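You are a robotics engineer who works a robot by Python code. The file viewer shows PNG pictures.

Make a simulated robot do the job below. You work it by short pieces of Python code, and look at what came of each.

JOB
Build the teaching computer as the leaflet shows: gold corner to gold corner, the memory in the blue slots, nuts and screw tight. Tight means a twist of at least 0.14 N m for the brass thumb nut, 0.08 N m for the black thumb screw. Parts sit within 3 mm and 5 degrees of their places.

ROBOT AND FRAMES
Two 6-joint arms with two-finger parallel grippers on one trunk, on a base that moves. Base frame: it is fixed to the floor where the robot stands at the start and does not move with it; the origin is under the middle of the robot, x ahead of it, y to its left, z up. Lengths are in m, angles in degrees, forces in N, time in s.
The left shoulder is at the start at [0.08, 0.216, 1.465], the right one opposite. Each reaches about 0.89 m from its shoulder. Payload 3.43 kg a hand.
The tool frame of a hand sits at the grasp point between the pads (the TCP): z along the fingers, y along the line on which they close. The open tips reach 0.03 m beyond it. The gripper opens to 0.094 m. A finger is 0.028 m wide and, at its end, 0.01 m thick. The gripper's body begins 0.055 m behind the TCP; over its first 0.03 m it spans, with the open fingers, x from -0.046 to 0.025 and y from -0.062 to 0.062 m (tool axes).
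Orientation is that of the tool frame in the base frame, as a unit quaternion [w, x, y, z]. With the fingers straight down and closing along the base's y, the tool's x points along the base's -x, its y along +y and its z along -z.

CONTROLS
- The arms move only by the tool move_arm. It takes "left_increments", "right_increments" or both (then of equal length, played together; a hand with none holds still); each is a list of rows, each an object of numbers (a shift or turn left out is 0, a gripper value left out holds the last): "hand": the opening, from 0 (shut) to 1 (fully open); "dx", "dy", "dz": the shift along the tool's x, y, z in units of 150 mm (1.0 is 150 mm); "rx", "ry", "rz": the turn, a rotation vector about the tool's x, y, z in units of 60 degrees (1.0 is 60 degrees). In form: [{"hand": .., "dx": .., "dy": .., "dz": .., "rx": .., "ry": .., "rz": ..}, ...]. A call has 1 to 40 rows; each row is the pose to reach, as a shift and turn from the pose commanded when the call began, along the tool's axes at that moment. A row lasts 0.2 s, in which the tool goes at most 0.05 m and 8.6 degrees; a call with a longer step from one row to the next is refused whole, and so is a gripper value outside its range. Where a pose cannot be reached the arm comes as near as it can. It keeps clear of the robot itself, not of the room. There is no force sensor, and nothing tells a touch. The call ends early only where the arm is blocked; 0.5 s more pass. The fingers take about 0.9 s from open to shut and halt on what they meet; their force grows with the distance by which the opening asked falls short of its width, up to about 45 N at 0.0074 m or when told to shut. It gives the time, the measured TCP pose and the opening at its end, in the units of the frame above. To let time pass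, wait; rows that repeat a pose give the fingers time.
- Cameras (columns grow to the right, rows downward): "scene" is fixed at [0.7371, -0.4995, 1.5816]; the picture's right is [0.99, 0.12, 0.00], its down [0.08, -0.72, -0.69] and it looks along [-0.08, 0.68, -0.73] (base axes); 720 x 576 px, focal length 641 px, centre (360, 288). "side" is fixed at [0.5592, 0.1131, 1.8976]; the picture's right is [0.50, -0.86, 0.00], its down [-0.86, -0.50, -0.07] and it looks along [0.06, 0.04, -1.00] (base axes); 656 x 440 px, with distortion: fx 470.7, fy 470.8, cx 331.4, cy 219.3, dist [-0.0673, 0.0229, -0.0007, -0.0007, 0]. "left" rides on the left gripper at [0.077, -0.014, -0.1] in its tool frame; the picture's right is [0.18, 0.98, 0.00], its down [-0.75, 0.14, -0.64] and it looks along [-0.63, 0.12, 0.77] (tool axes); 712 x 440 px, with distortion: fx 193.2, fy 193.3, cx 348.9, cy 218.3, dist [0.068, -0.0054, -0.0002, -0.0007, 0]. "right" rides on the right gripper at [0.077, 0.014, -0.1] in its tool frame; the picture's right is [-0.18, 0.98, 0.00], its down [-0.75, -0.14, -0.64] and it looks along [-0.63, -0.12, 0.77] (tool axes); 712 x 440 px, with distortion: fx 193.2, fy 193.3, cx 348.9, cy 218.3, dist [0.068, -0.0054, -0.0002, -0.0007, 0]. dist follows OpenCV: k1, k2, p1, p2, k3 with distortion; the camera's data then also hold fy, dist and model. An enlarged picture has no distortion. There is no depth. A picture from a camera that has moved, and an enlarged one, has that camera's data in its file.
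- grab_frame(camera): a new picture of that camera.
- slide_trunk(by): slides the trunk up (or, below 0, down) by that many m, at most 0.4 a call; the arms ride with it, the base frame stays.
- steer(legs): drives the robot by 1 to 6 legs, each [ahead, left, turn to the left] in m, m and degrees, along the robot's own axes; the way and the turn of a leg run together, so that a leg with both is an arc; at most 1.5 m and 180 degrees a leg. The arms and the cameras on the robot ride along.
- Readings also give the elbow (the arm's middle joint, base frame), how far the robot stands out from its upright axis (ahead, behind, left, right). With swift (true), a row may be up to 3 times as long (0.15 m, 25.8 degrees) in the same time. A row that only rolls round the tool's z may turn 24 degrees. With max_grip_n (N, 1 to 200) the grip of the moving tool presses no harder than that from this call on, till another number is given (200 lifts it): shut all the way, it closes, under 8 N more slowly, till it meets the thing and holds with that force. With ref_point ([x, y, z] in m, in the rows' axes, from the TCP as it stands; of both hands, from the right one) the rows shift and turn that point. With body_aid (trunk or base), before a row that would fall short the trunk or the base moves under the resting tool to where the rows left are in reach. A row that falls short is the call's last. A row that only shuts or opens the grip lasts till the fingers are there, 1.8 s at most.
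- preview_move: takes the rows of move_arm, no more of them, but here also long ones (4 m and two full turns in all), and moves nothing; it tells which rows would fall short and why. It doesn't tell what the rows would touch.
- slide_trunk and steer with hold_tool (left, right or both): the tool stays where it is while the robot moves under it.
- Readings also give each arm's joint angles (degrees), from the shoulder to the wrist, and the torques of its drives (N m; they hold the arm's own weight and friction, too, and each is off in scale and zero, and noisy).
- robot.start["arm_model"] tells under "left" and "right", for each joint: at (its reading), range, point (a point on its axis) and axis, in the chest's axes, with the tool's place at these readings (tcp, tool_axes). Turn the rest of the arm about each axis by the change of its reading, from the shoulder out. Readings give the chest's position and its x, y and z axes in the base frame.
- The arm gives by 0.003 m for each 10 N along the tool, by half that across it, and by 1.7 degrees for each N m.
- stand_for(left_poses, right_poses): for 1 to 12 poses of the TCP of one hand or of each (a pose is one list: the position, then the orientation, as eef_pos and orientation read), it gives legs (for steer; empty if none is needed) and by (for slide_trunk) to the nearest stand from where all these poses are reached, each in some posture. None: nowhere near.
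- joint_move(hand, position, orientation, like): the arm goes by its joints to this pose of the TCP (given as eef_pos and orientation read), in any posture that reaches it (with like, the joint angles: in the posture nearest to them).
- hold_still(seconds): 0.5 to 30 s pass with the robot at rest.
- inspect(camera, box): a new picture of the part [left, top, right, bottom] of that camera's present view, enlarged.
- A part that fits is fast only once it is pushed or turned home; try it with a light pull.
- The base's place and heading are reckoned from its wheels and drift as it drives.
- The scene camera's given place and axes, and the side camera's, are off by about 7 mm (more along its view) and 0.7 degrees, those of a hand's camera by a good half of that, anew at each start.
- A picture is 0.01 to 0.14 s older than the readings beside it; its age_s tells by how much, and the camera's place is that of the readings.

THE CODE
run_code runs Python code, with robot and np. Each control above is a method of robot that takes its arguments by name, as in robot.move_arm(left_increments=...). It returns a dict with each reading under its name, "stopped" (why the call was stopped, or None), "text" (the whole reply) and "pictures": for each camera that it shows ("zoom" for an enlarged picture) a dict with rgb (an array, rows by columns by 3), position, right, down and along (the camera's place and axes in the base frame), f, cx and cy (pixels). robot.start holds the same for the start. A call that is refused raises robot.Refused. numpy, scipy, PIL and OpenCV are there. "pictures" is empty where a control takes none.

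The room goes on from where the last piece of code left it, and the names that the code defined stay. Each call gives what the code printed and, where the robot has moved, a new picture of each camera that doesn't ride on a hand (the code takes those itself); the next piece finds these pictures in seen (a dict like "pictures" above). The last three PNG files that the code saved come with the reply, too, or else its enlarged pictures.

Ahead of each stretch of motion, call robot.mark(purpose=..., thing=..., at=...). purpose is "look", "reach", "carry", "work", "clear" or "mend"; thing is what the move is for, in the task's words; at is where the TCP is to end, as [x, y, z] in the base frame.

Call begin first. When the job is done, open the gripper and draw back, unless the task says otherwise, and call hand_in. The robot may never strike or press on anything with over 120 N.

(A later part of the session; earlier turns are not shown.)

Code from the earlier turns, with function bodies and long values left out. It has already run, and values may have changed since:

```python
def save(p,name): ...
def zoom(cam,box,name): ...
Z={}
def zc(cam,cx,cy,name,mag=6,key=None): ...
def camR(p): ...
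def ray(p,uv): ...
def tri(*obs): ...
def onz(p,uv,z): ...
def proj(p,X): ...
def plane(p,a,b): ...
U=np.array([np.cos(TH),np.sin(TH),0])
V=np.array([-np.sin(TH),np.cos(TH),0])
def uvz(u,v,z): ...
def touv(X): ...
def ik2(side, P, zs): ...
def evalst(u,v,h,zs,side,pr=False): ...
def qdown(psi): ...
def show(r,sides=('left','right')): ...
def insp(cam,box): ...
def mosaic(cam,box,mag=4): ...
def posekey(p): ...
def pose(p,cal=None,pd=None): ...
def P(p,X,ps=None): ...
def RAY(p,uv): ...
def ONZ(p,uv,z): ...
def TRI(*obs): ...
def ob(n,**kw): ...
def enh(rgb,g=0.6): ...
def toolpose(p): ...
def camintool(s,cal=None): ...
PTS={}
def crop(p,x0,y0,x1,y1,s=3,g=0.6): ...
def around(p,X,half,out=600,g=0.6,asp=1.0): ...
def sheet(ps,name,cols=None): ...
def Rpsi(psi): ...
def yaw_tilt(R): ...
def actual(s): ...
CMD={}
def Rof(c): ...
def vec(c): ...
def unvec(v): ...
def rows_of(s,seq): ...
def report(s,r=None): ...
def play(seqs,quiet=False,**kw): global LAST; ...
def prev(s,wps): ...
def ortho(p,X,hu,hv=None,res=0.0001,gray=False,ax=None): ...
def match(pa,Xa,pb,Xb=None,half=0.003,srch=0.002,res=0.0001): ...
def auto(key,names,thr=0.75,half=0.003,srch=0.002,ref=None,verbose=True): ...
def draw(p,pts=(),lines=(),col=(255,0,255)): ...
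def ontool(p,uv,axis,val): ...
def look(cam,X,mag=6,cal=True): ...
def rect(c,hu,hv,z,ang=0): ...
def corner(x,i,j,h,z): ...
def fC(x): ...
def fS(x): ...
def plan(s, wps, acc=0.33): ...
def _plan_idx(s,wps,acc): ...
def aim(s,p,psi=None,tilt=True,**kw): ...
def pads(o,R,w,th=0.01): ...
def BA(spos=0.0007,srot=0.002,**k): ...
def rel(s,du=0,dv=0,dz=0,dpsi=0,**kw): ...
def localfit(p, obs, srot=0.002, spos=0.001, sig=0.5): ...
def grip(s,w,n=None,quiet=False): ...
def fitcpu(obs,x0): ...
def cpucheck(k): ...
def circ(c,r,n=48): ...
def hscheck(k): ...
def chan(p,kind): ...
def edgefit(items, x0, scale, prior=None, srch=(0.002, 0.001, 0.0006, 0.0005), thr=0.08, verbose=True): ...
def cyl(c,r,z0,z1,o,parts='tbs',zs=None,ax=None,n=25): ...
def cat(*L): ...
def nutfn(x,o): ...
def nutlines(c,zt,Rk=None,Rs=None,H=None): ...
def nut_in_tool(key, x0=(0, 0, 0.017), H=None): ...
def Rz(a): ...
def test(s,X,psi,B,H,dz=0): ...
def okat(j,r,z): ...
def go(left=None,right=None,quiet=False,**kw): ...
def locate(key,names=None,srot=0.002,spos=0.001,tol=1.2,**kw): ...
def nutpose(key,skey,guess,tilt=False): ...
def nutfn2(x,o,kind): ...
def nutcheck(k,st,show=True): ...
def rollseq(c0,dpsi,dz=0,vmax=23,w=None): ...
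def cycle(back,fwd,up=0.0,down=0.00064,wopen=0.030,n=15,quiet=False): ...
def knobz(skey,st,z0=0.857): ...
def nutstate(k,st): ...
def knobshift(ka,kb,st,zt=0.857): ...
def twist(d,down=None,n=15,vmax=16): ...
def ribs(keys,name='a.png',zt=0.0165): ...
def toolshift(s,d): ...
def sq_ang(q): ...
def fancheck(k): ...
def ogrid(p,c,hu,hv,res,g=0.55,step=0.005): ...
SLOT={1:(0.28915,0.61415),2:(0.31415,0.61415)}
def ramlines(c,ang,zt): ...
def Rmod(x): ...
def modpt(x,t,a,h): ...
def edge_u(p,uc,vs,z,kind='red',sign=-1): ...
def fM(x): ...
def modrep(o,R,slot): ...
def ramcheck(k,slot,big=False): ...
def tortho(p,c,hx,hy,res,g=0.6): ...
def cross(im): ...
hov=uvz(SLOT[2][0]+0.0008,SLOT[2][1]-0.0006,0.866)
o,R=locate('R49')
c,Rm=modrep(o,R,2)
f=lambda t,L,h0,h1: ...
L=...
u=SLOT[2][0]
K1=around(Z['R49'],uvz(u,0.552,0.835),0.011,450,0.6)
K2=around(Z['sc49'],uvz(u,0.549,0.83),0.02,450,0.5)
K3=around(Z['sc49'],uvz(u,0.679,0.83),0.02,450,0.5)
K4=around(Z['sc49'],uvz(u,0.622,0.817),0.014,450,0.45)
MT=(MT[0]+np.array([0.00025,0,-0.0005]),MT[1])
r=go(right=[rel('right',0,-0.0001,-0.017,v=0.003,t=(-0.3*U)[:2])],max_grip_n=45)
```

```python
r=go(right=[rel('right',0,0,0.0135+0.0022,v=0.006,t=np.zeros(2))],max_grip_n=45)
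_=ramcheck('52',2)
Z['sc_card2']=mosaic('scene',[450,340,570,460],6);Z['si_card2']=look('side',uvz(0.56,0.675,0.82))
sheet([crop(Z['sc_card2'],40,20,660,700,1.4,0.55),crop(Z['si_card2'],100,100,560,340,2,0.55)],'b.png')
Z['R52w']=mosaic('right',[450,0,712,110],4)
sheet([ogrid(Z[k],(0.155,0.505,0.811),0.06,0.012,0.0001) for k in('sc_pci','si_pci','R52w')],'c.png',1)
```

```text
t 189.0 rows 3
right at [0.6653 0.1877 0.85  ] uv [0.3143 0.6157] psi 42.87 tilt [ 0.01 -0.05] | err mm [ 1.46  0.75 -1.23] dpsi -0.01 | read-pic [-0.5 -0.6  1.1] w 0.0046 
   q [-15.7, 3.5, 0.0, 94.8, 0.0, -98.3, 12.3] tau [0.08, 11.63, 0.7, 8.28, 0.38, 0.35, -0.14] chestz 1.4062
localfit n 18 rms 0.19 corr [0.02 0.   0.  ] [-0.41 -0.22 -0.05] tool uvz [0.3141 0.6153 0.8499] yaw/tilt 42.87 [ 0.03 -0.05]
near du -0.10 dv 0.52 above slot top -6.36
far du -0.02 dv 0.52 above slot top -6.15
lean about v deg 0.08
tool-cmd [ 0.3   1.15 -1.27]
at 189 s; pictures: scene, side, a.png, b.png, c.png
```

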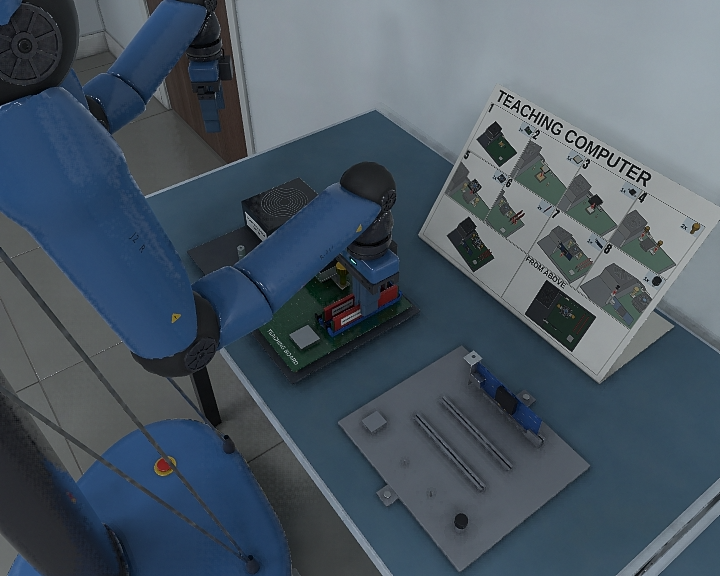

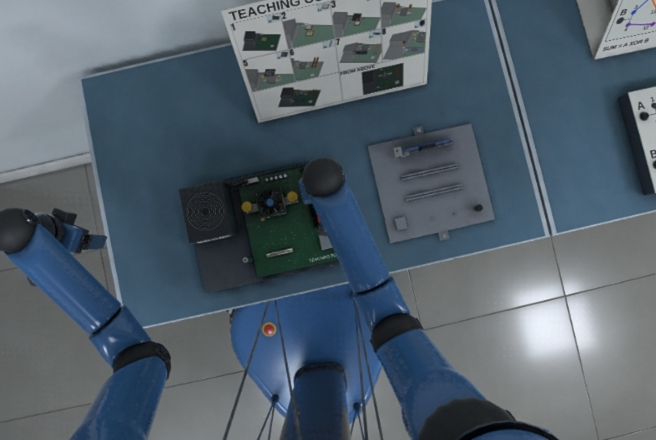

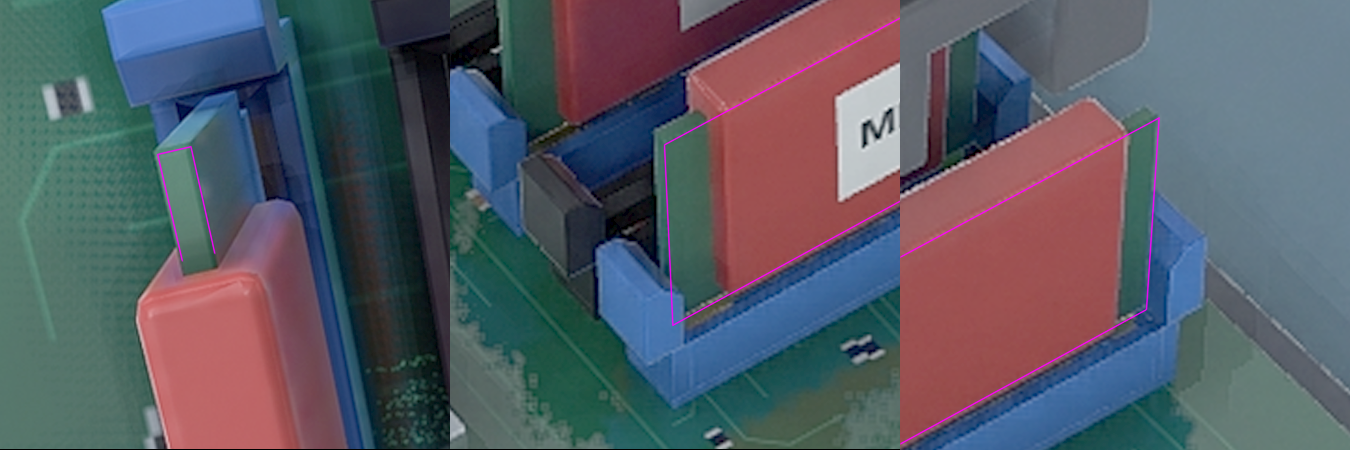

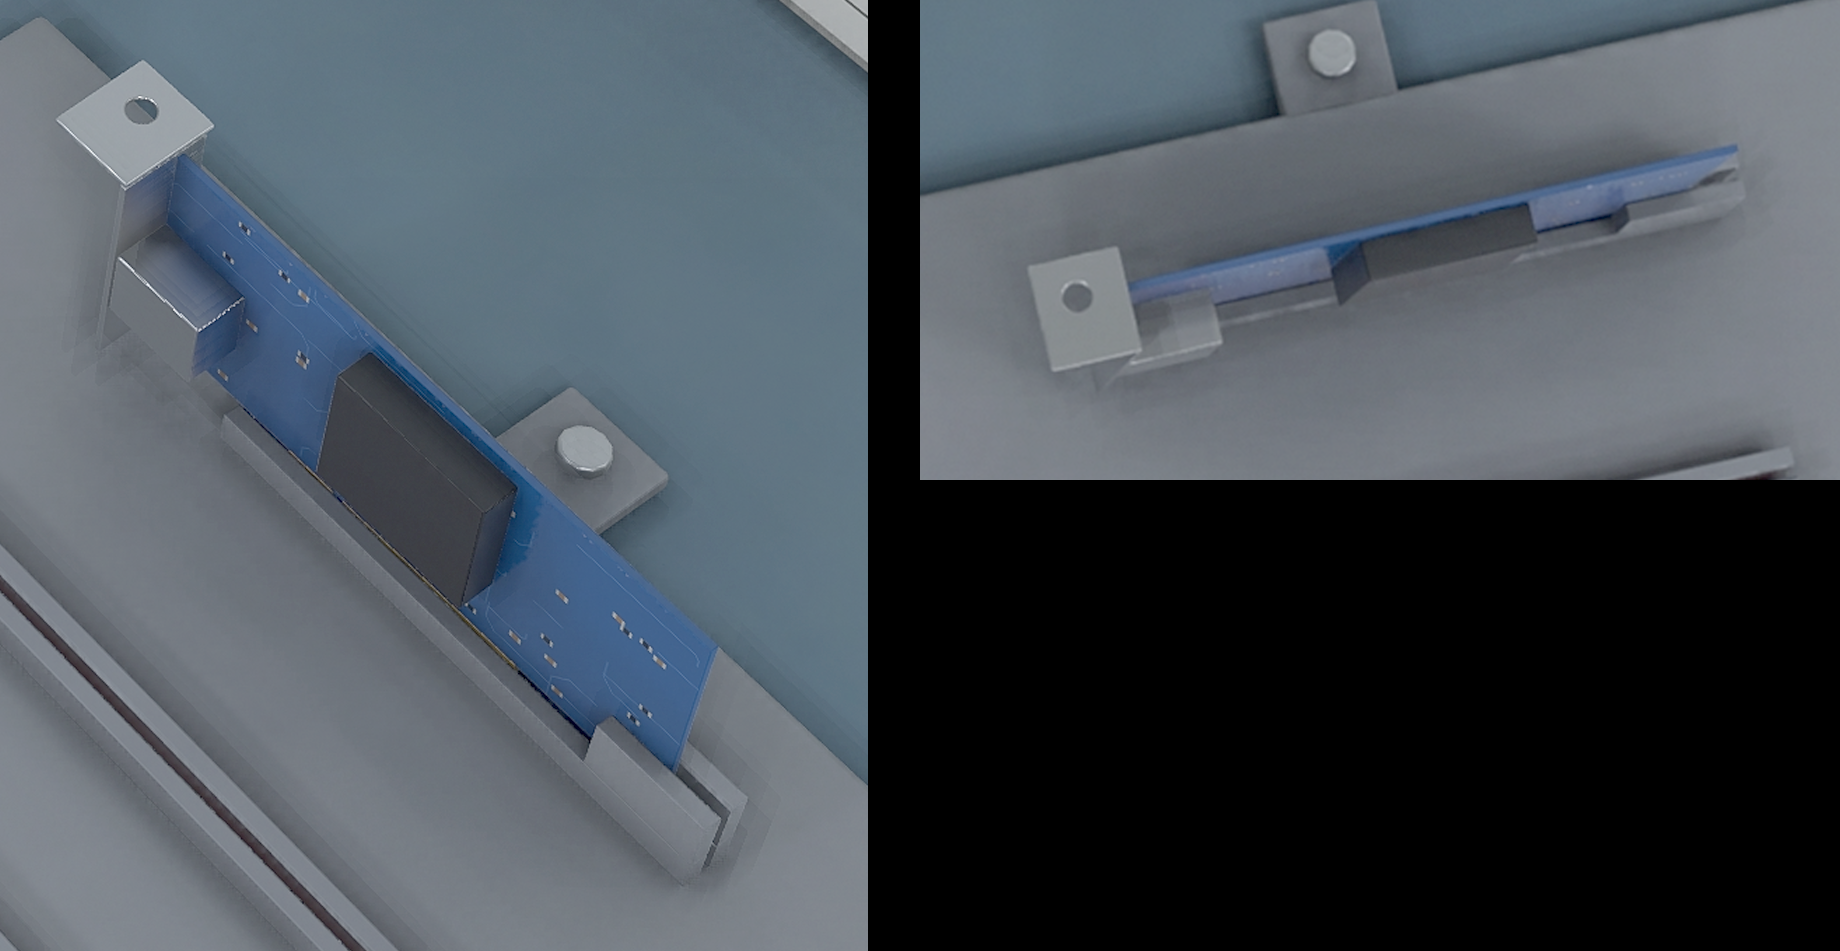

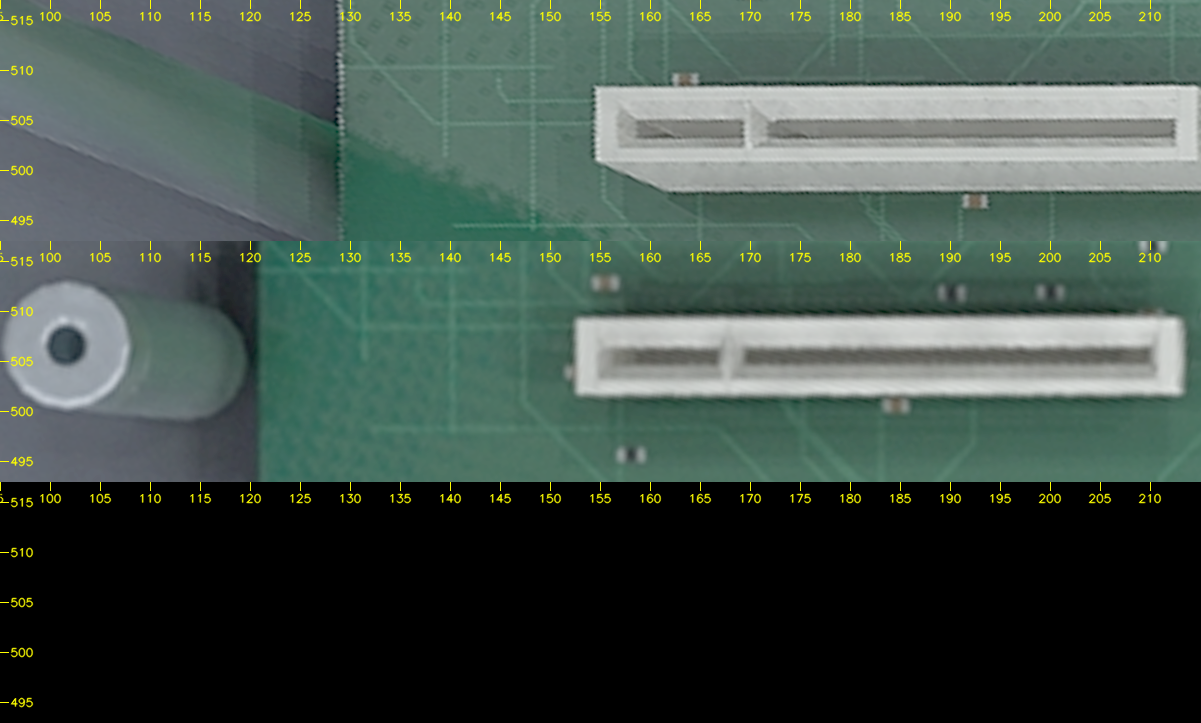

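```python
CC=crop(Z['sc_card2'],40,20,660,700,1.4,0.55);CS=crop(Z['si_card2'],100,100,560,340,2,0.55)
cp={'hole':((141,110),(157,296)),'t00':((58,121),(133,371)),'t01':((143,61),(109,266)),'t11':((213,125),(197,247)),'t10':((126,184),(221,352)),'pcbfar':((718,650),(817,146)),
'c00':((338,374),(448,279)),'c01':((372,352),(441,242)),'c11':((516,490),(610,206)),'c10':((483,513),(617,241))}
CP={}
for n,(a,b) in cp.items(): CP[n],e=TRI((CC,a),(CS,b));print(n,(1000*touv(CP[n])).round(1),e)
def onv(p,uv,v):
    o,d=RAY(p,uv);return o+d*(v-o@V)/(d@V)
vf=(touv(CP['c01'])[1]+touv(CP['c11'])[1])/2
for n,uv in dict(gold0=(286,449),gold1=(517,668),notch=(339,496),pcbtopnear=(180,155),pcbbotfar=(674,770),pcbbot=(205,372)).items(): print(n,(1000*touv(onv(CC,uv,vf))).round(1))
vc=(touv(CP['c00'])[1]+touv(CP['c10'])[1])/2
for n,uv in dict(chipb0=(317,470),chipb1=(461,603)).items(): print(n,(1000*touv(onv(CC,uv,vc))).round(1))
print('bracket bottom',(1000*touv(onv(CC,(97,352),touv(CP['t10'])[1]))).round(1))
for n,uv in dict(c00=(1324,639),c01=(1383,629),c11=(1337,847),c10=(1286,854)).items(): print(n,(1000*touv(TRI((CC,cp[n][0]),('R40',uv))[0])).round(1))
print('post',(1000*touv(PTS['post'])).round(1))
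sheet([ogrid(Z[k],(0.183,0.5055,0.8086),0.034,0.007,0.00005) for k in('sc_pci','si_pci')],'a.png',1)
```

```text
hole [497.1 673.9 841.8] [0.05, 0.05]
t00 [489.7 661.1 840.5] [0.29, 0.29]
t01 [489.3 681.6 841.7] [0.07, 0.07]
t11 [506.8 681.6 841.9] [0.01, 0.01]
t10 [507.  660.9 841.3] [0.26, 0.26]
pcbfar [629.7 675.5 839.1] [0.18, 0.18]
c00 [554.4 666.1 835.8] [0.11, 0.11]
c01 [554.7 673.4 836.3] [0.2, 0.2]
c11 [588.4 673.1 836.4] [0.1, 0.1]
c10 [588.2 666.1 835.7] [0.06, 0.06]
gold0 [543.4 673.3 794.7]
gold1 [598.6 673.3 795.7]
notch [556.2 673.3 795.7]
pcbtopnear [507.7 673.3 840.7]
pcbbotfar [631.2 673.3 807.1]
pcbbot [523.1 673.3 794.4]
chipb0 [555.4 666.1 808.8]
chipb1 [589.2 666.1 810.3]
bracket bottom [508.6 660.9 794.1]
c00 [554.7 665.6 836.5]
c01 [554.9 673.3 836.6]
c11 [588.3 673.7 836.3]
c10 [588.3 666.1 836.1]
post [110.3 505.7 859.2]
at 189 s; pictures: a.png
```

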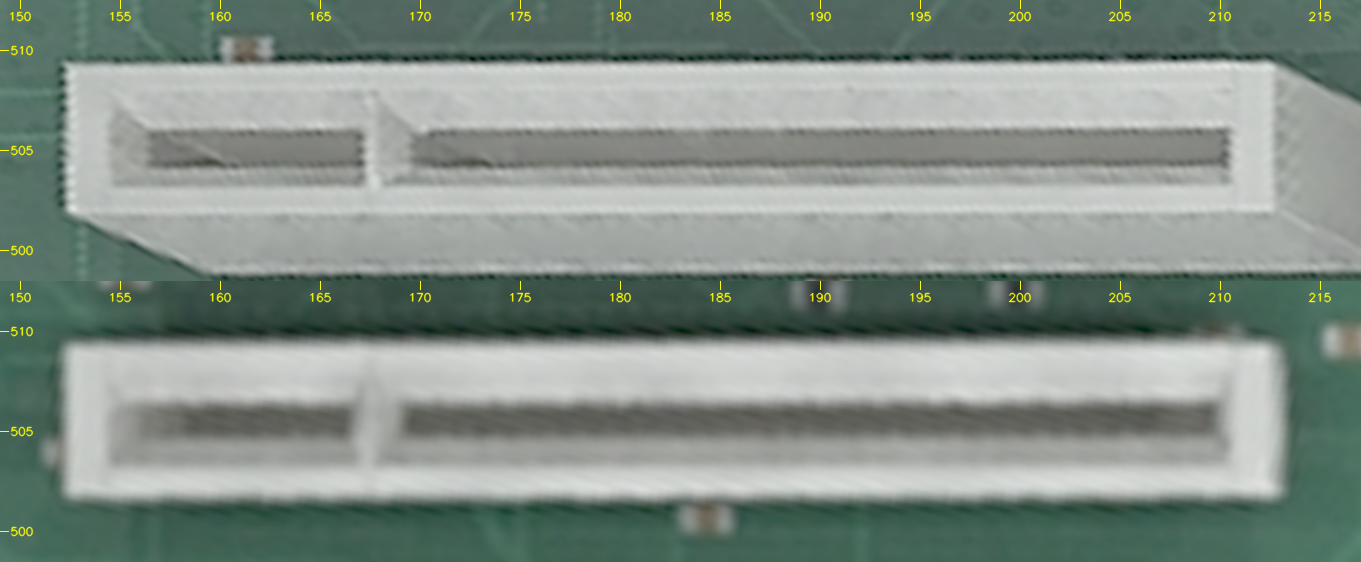

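```python
robot.mark(purpose='clear',thing='second memory module',at=uvz(*SLOT[2],0.89).tolist())
r=grip('right',0.013,quiet=True);print(r['right_grip_width'])
robot.mark(purpose='reach',thing='card',at=uvz(0.570,0.6705,0.851).tolist())
g=uvz(0.5693,0.6702,0.8503)
r=go(right=[dict(p=CMD['right']['p']*[1,1,0]+[0,0,0.895],r=0.016),dict(p=np.r_[g[:2],0.898],psi=-47.1,r=0.018,w=0.022,wat=0.3),dict(p=g,v=0.015)])
Z['R53']=mosaic('right',[270,0,430,240],5)
sheet([crop(Z['R53'],0,0,Z['R53']['rgb'].shape[1],Z['R53']['rgb'].shape[0],0.6,0.6),cross(tortho(Z['R53'],(0.04,0,0.0145),0.045,0.02,0.000125))],'a.png')
```

```text
0.0127
t 193.6 rows 17
right at [0.8787 0.0383 0.8526] uv [0.5689 0.6708] psi -47.03 tilt [-0.19 -0.19] | err mm [0.14 0.67 2.26] dpsi 0.07 | read-pic [-0.7 -1.1  0. ] w 0.0215 
   q [18.8, 16.7, 0.0, 77.8, -0.2, -94.3, 67.6] tau [-0.19, 14.54, 0.57, 7.31, 0.28, 0.01, -0.08] chestz 1.4067
at 194 s; pictures: scene, side, a.png
```

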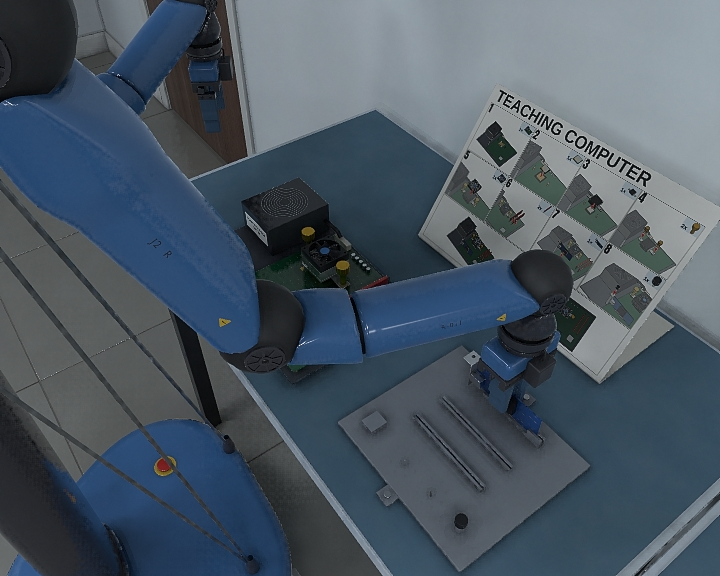

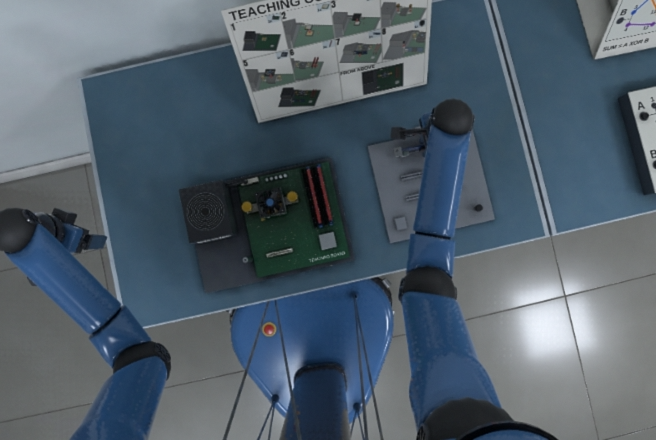

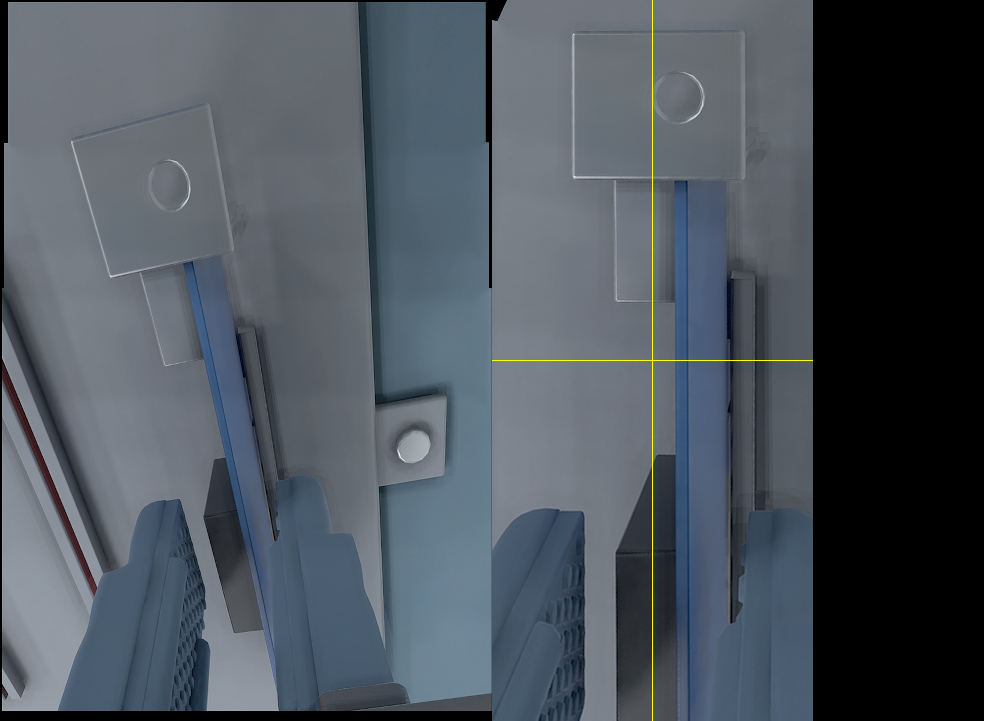

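```python
r=grip('right',0.0,45)
assert 0.005<r['right_grip_width']<0.011
hov=uvz(0.1831,0.5015,0.883)
robot.mark(purpose='carry',thing='card',at=uvz(0.183,0.502,0.870).tolist())
r=go(right=[dict(p=CMD['right']['p']*[1,1,0]+[0,0,0.916],r=0.025),dict(p=np.r_[hov[:2],0.916],psi=-47.05,r=0.016),dict(p=hov,v=0.012)])
Z['R54']=mosaic('right',[250,0,520,235],6);Z['sc54']=mosaic('scene',[215,220,335,330],6)
o,R=locate('R54')
sheet([crop(Z['R54'],0,0,Z['R54']['rgb'].shape[1],Z['R54']['rgb'].shape[0],0.55,0.6),crop(Z['sc54'],0,0,720,660,1.2,0.6)],'a.png')
```

```text
t 194.3 rows 1
right at [0.8804 0.0374 0.8523] uv [0.5707 0.6714] psi -46.96 tilt [-0.15 -0.34] | err mm [ 1.86 -0.21  2.02] dpsi 0.14 | read-pic [-0.4 -0.3 -0.4] w 0.0087 
   q [18.8, 16.7, 0.0, 77.7, -0.2, -94.1, 67.7] tau [0.35, 13.53, 0.66, 6.8, 0.2, -0.18, -0.09] chestz 1.4067
t 197.7 rows 15
right at [0.4952 0.2068 0.8838] uv [0.1847 0.5039] psi -46.89 tilt [-0.18 -0.25] | err mm [2.88 0.43 0.8 ] dpsi 0.16 | read-pic [-0.2 -0.1  0.2] w 0.0087 
   q [-42.7, -2.9, 0.0, 107.9, -0.3, -105.2, 129.0] tau [-0.57, 8.52, 0.49, 7.7, 0.3, 0.12, -0.06] chestz 1.4067
localfit n 40 rms 0.16 corr [-0.13  0.01 -0.05] [-0.72  0.36 -0.84] tool uvz [0.1841 0.5034 0.8831] yaw/tilt -46.94 [-0.31 -0.24]
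at 198 s; pictures: scene, side, a.png
```

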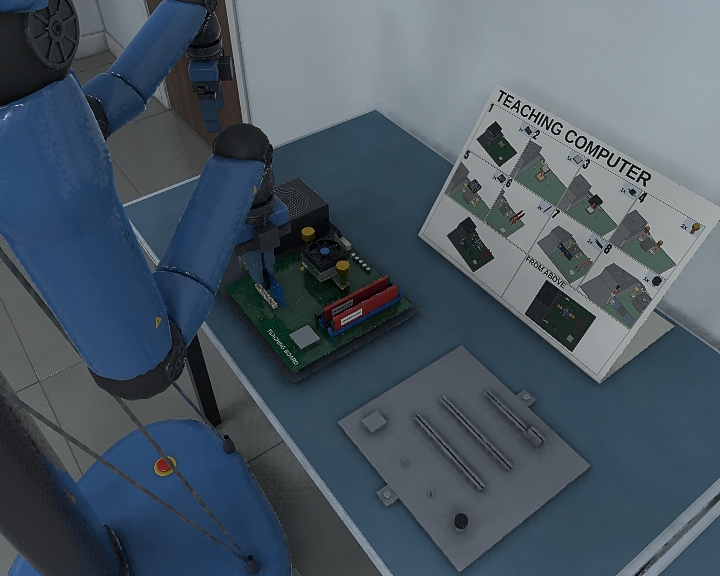

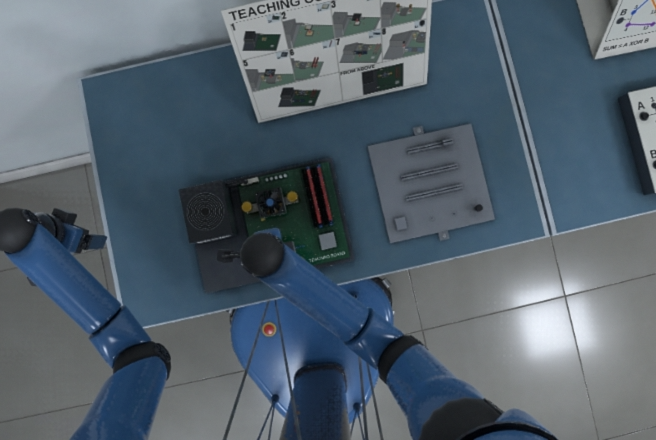

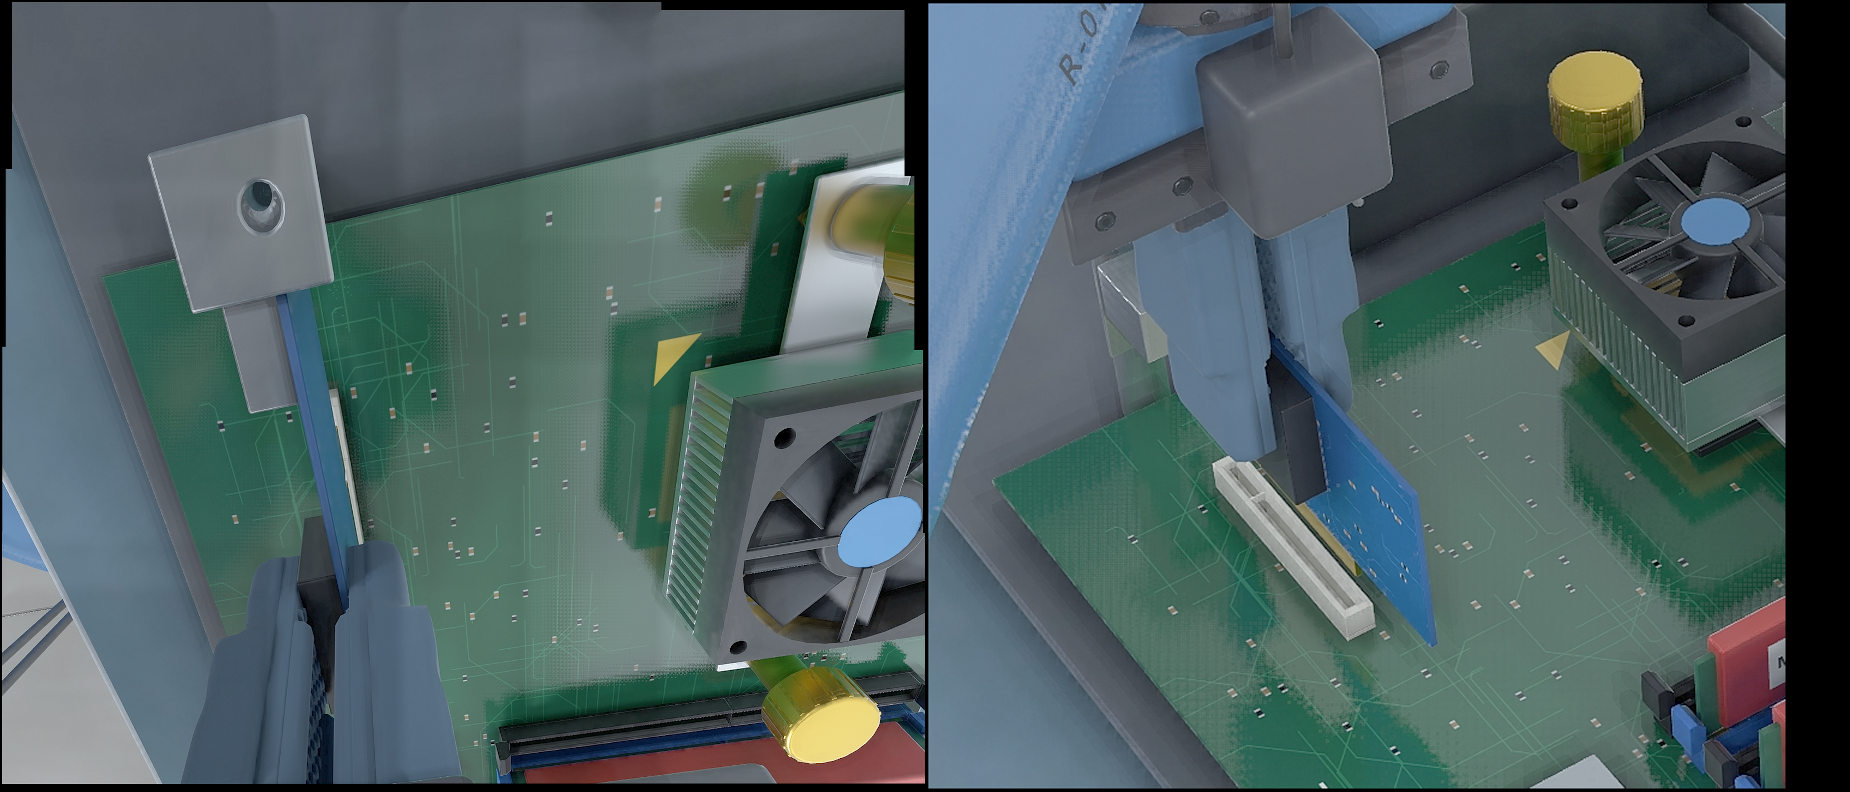

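```python
ztab=o[2]-0.0097
a=ogrid(Z['R54'],(0.112,0.505,ztab),0.012,0.014,0.00006,step=0.002*2);b=ogrid(Z['R54'],(0.112,0.505,0.8592),0.012,0.014,0.00006,step=0.004)
Q1=around(Z['sc54'],uvz(0.21,0.506,0.82),0.018,467,0.55);Q2=around(Z['sc54'],uvz(0.243,0.506,0.846),0.028,467,0.55)
sheet([a,b,Q1,Q2],'a.png')
sheet([ogrid(Z['R54'],(0.15,0.507,ztab-0.0025),0.035,0.008,0.00005)],'b.png')
```

```text
at 198 s; pictures: a.png, b.png
```

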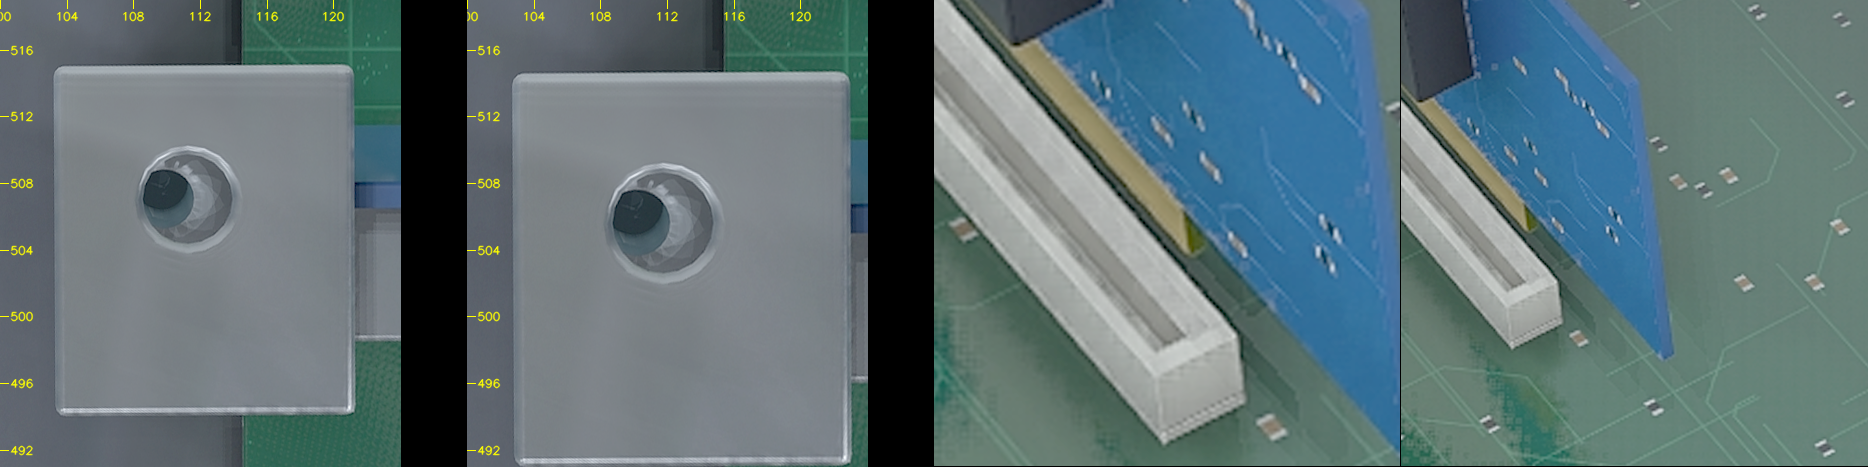

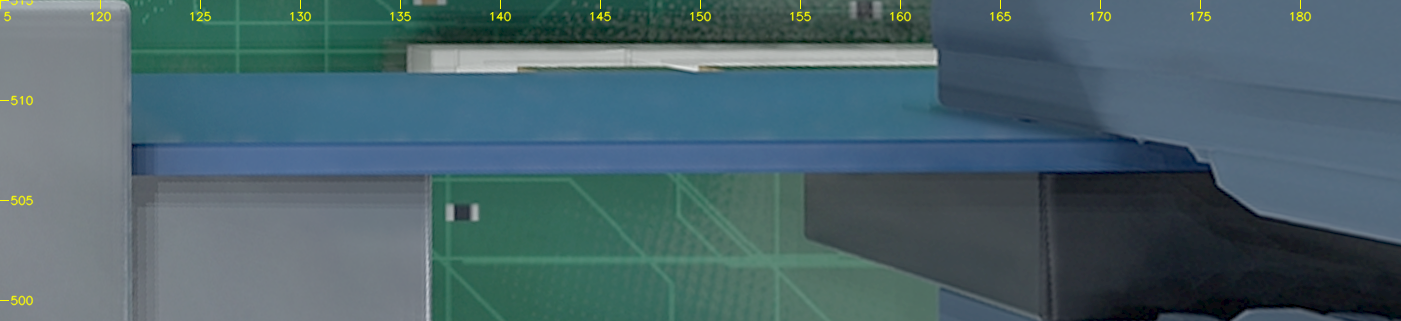

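```python
for v in(0.5063,0.5066,0.5069): print('connector corner',(1000*touv(onv(Q1,(256,255),v))).round(1),'shoulder',(1000*touv(onv(Q1,(252,205),v))).round(1))
o54,R54=toolpose(Z['R54'])
cc=onv(Q1,(256,255),0.5066)
CT={n:R54.T@(X-o54) for n,X in dict(hole=uvz(0.1113,0.5070,ztab),far=cc+0.0008*V,near=uvz(touv(cc)[0]-0.0545,0.5072,cc[2])).items()}
def cardcheck(k):
    Z['R'+k]=mosaic('right',[250,0,520,200],6);Z['sc'+k]=look('scene',uvz(0.19,0.505,0.83))
    o,R=locate('R'+k);W={n:o+R@x for n,x in CT.items()}
    print('hole-post',(1000*(touv(W['hole'])-[0.1102,0.5057,0.8592])).round(2),'near',(1000*(touv(W['near'])-[0.1553,0.50565,0.8086])).round(2),'far',(1000*(touv(W['far'])-[0.2097,0.50565,0.8086])).round(2),'tool-cmd',(1000*touv(o-CMD['right']['p'])).round(2))
    sheet([draw(around(Z['R'+k],W['hole'],0.014,450,0.6),lines=[circ(W['hole'],0.003)]),draw(around(Z['sc'+k],uvz(0.195,0.506,0.815),0.035,450,0.55,asp=1.3),[W['far']-0.0008*V,W['near']-0.0008*V])],'a.png');return o,R
r=go(right=[rel('right',-0.0010,-0.0014,-0.003,-0.12,v=0.004,r=0.001),rel('right',-0.0010,-0.0014,-0.0105,-0.12,v=0.004)])
_=cardcheck('55')
```

```text
connector corner [212.9 506.3 819.9] shoulder [213.4 506.3 825.9]
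connector corner [212.2 506.6 819.1] shoulder [212.7 506.6 825.2]
connector corner [211.6 506.9 818.4] shoulder [212.1 506.9 824.4]
t 198.5 rows 3
right at [0.4908 0.2065 0.8746] uv [0.182  0.5004] psi -47.15 tilt [-0.1  -0.27] | err mm [0.11 0.3  2.11] dpsi 0.02 | read-pic [ 1.9 -0.2  1.2] w 0.0086 
   q [-43.2, -3.3, 0.0, 106.7, -0.3, -103.4, 129.6] tau [-1.28, 5.81, 0.92, 5.64, 0.28, 0.09, -0.11] chestz 1.4065
localfit n 33 rms 0.16 corr [-0.01  0.02  0.1 ] [0.44 0.36 0.07] tool uvz [0.182  0.5011 0.8747] yaw/tilt -47.05 [-0.11 -0.25]
hole-post [-1.03 -0.87  5.97] near [ 0.15 -0.57  2.18] far [ 0.25 -0.47  2.04] tool-cmd [-0.09  0.96  2.18]
at 198 s; pictures: scene, side, a.png
```

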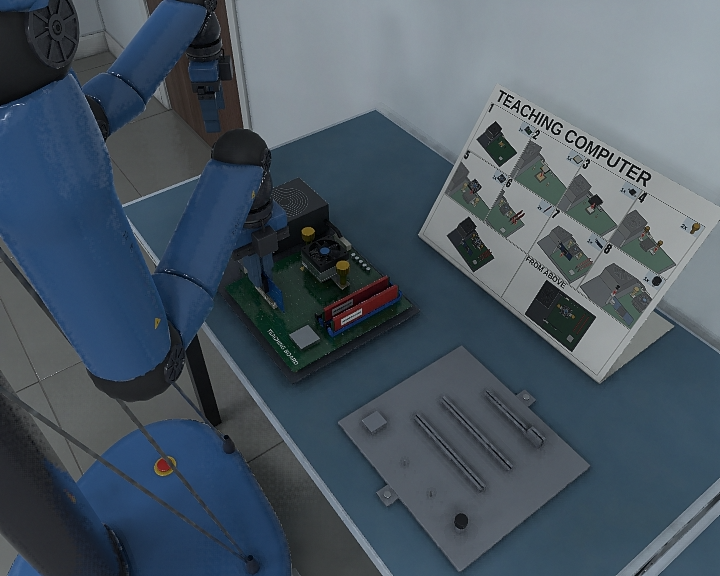

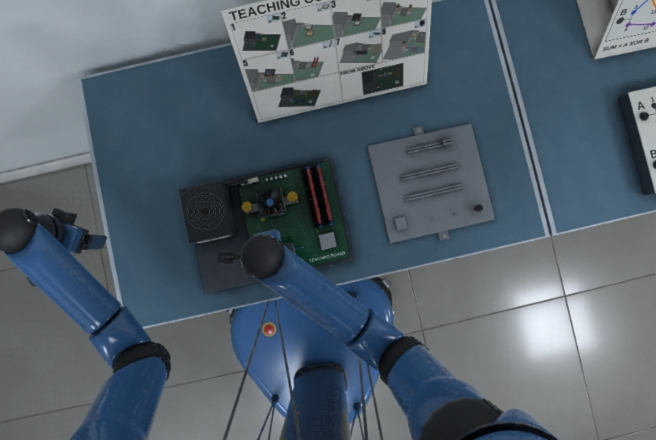

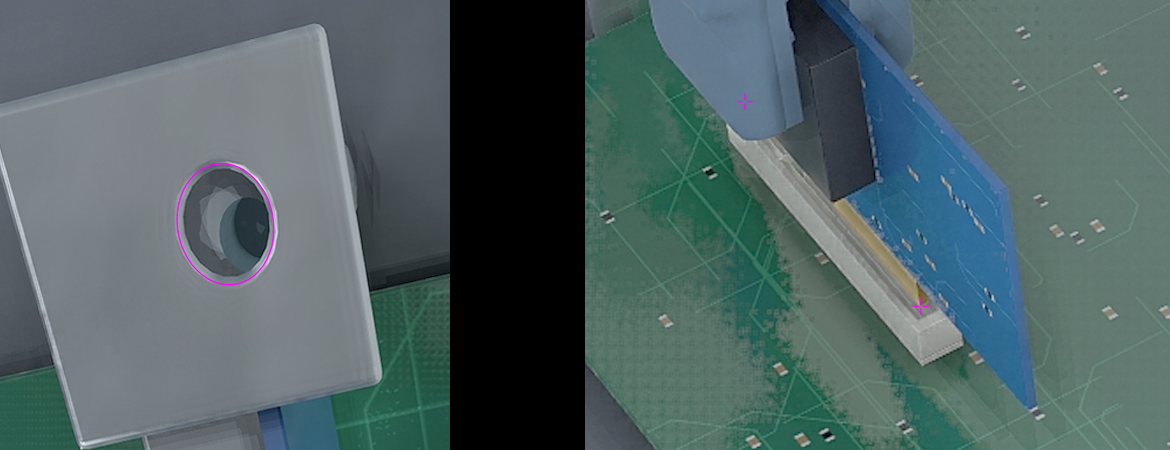

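```python
for n in('far','near'): CT[n]=CT[n]+R54.T@uvz(-0.001,0.0005,-0.0012)
robot.mark(purpose='work',thing='card',at=uvz(0.183,0.502,0.870).tolist())
r=go(right=[rel('right',0.0010,0.0005,-0.0005,v=0.003,r=0.0005),rel('right',0.0010,0.0005,-0.007,v=0.003)],max_grip_n=45)
_=cardcheck('56')
```

```text
t 199.4 rows 3
right at [0.4925 0.2057 0.8728] uv [0.1837 0.5011] psi -47.18 tilt [ 0.3  -0.38] | err mm [ 0.82 -0.12  7.33] dpsi -0.01 | read-pic [-0.9 -0.9  0.9] w 0.0086 
   q [-43.0, -3.6, 0.0, 106.5, -0.3, -102.6, 129.6] tau [-0.57, 3.59, 0.62, 2.34, 0.43, 0.27, -0.1] chestz 1.4069
localfit n 33 rms 0.17 corr [-0.    0.02  0.05] [-0.72  0.07 -0.89] tool uvz [0.1832 0.5007 0.8719] yaw/tilt -47.13 [ 0.3  -0.36]
hole-post [ 0.13 -1.1   3.53] near [ 0.09 -0.01 -1.63] far [ 0.19  0.01 -1.98] tool-cmd [0.1  0.07 6.43]
at 199 s; pictures: scene, side, a.png
```

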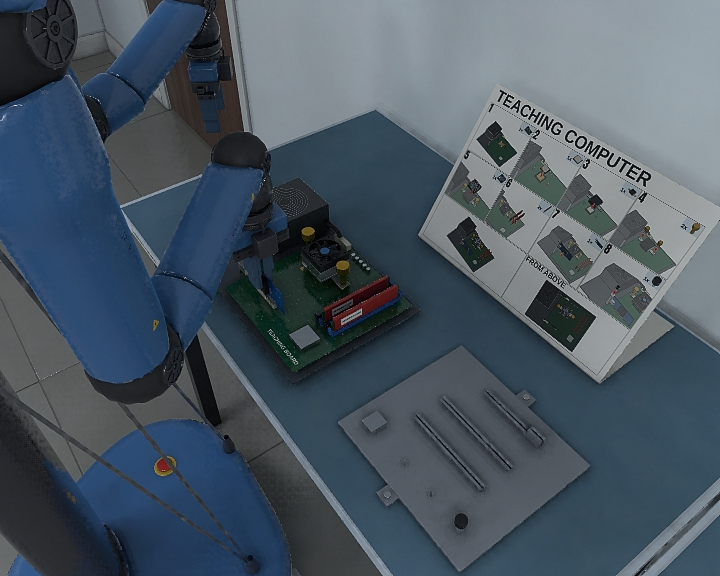

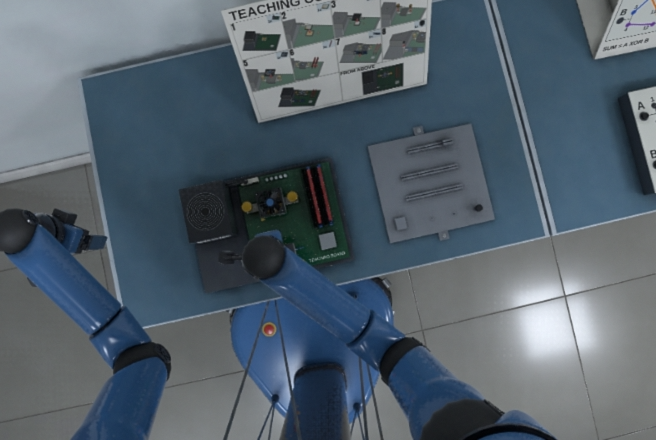

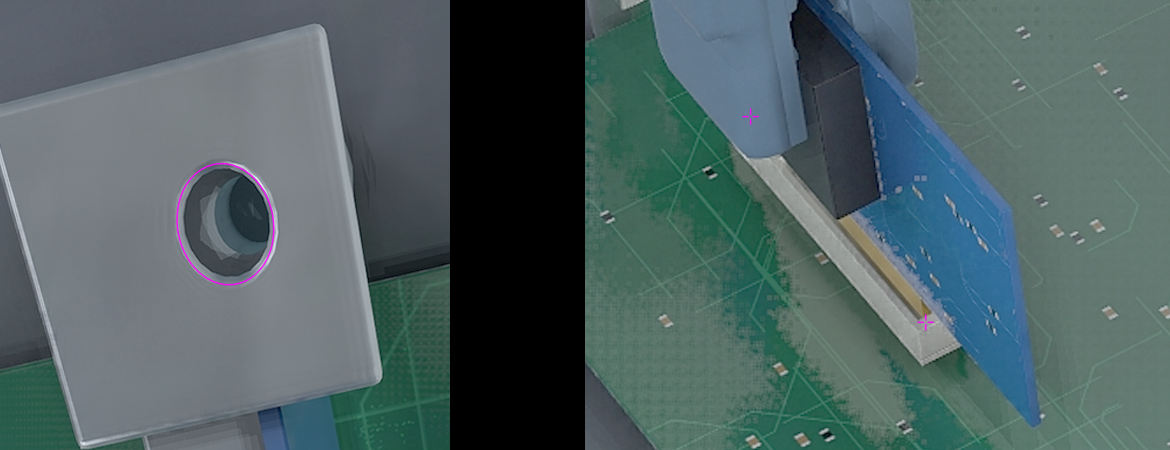

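```python
import inspect as _i
robot.mark(purpose='work',thing='card',at=list(map(float,CMD['right']['p']+uvz(0,0.0008,-0.003))))
r=go(right=[rel('right',0,0.0008,-0.009,v=0.015,t=(-0.6*U)[:2])])
print(r['right_joint torques'])
o,R=cardcheck('57')
```

```text
t 200.1 rows 2
right at [0.4936 0.2063 0.869 ] uv [0.1839 0.5023] psi -47.00 tilt [0.05 0.01] | err mm [ 1.27  0.02 12.54] dpsi 0.17 | read-pic [-1.9 -0.1  0.2] w 0.0086 
   q [-42.7, -3.1, 0.0, 105.3, 0.0, -102.3, 129.2] tau [-0.76, 0.75, 0.65, -1.31, 0.84, 0.68, -0.17] chestz 1.4066
[-0.76, 0.75, 0.65, -1.31, 0.84, 0.68, -0.17]
localfit n 33 rms 0.15 corr [-0.07 -0.01 -0.09] [-1.22 -0.01 -0.27] tool uvz [0.1832 0.5013 0.8689] yaw/tilt -47.09 [-0.02 -0.  ]
hole-post [ 0.13 -0.64  0.43] near [ 0.08  0.01 -4.74] far [ 0.18  0.08 -5.1 ] tool-cmd [ 0.1  -0.14 12.35]
at 200 s; pictures: scene, side, a.png
```

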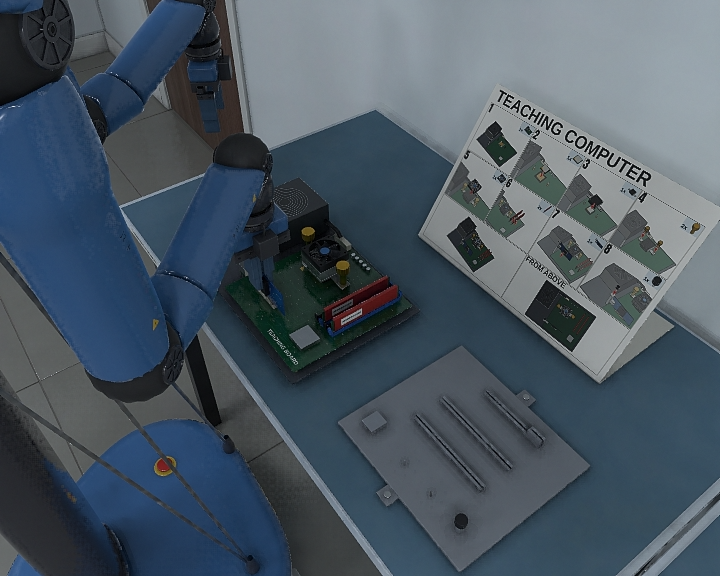

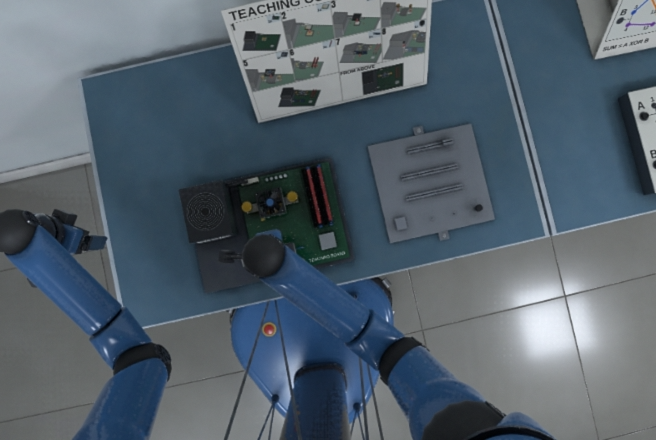

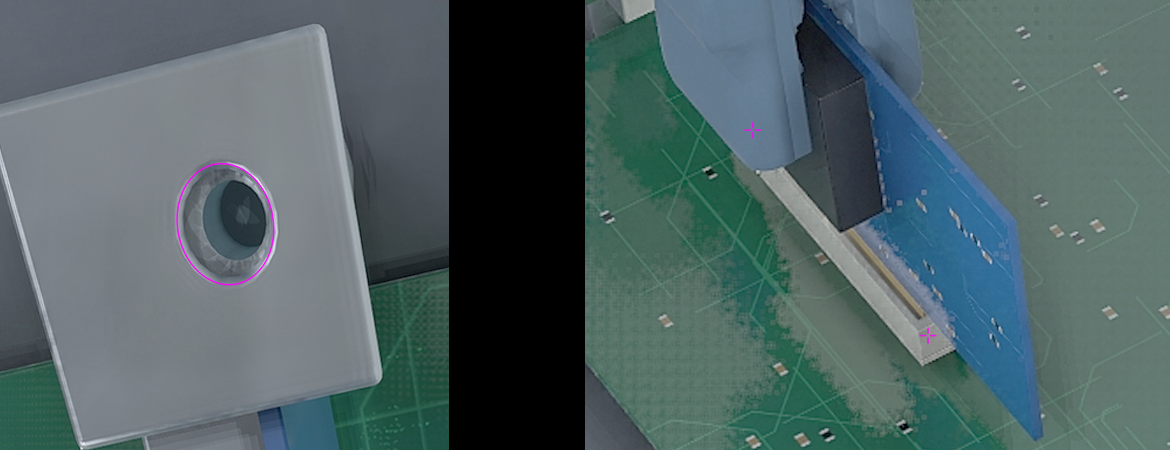

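```python
r=go(right=[rel('right',0,0.0006,-0.003,v=0.012,t=(-0.8*U)[:2])])
o,R=cardcheck('58')
```

```text
t 200.6 rows 1
right at [0.4935 0.2063 0.869 ] uv [0.184  0.5023] psi -46.99 tilt [0.03 0.03] | err mm [ 0.81 -0.41 15.55] dpsi 0.18 | read-pic [-1.7 -0.1  0.2] w 0.0086 
   q [-42.7, -3.0, 0.0, 105.2, 0.1, -102.4, 129.2] tau [-1.04, -0.76, 0.8, -4.21, 0.92, 1.04, -0.07] chestz 1.4066
localfit n 33 rms 0.15 corr [-0.07 -0.   -0.08] [-1.15  0.06 -0.28] tool uvz [0.1832 0.5013 0.8689] yaw/tilt -47.07 [-0.04  0.02]
hole-post [ 0.13 -0.61  0.42] near [ 0.08  0.03 -4.75] far [ 0.18  0.1  -5.1 ] tool-cmd [ 0.1  -0.68 15.35]
at 201 s; pictures: scene, side, a.png
```

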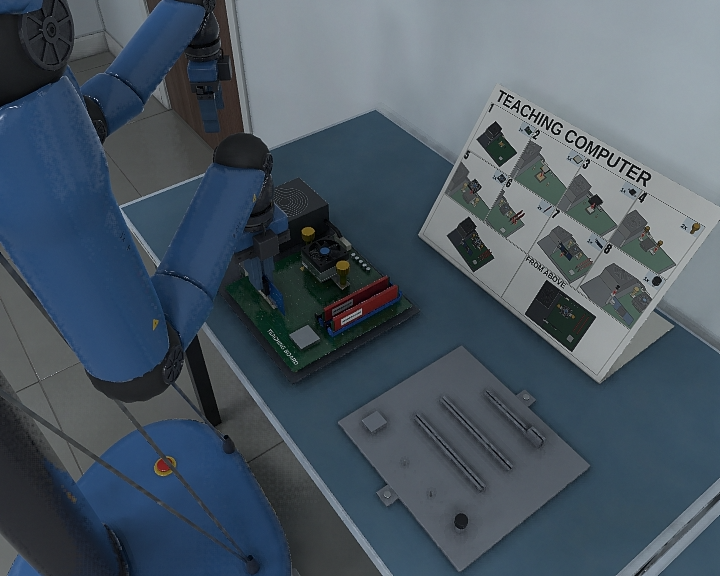

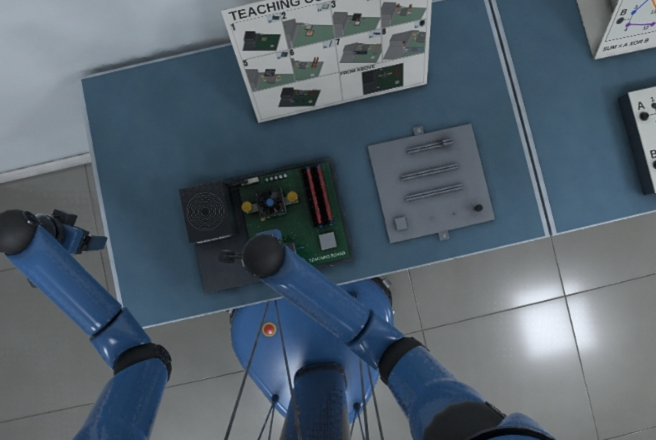

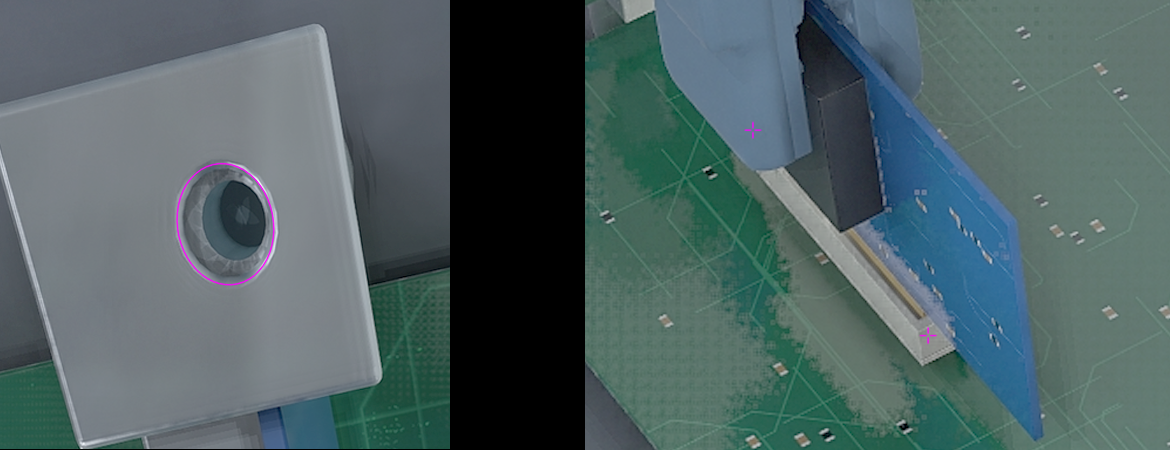

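```python
r=go(right=[rel('right',0,-0.0003,0.0176,v=0.03,t=(-0.5*U)[:2])])
o,R=cardcheck('59')
```

```text
t 201.3 rows 2
right at [0.4928 0.207  0.8695] uv [0.183  0.5022] psi -47.08 tilt [-0.36  0.39] | err mm [ 0.29  0.46 -1.57] dpsi 0.09 | read-pic [-0.6 -0.3 -0.3] w 0.0086 
   q [-42.6, -3.2, 0.0, 105.8, 0.3, -103.0, 129.2] tau [-0.12, 11.32, 0.45, 9.84, 0.16, -0.13, -0.14] chestz 1.4067
localfit n 31 rms 0.15 corr [-0.11  0.03  0.02] [-0.05 -0.16 -0.74] tool uvz [0.1832 0.502  0.8689] yaw/tilt -47.06 [-0.47  0.42]
hole-post [ 0.1  -0.09  0.38] near [ 0.09 -0.01 -4.76] far [ 0.19  0.08 -5.08] tool-cmd [ 0.06  0.25 -2.2 ]
at 201 s; pictures: scene, side, a.png
```

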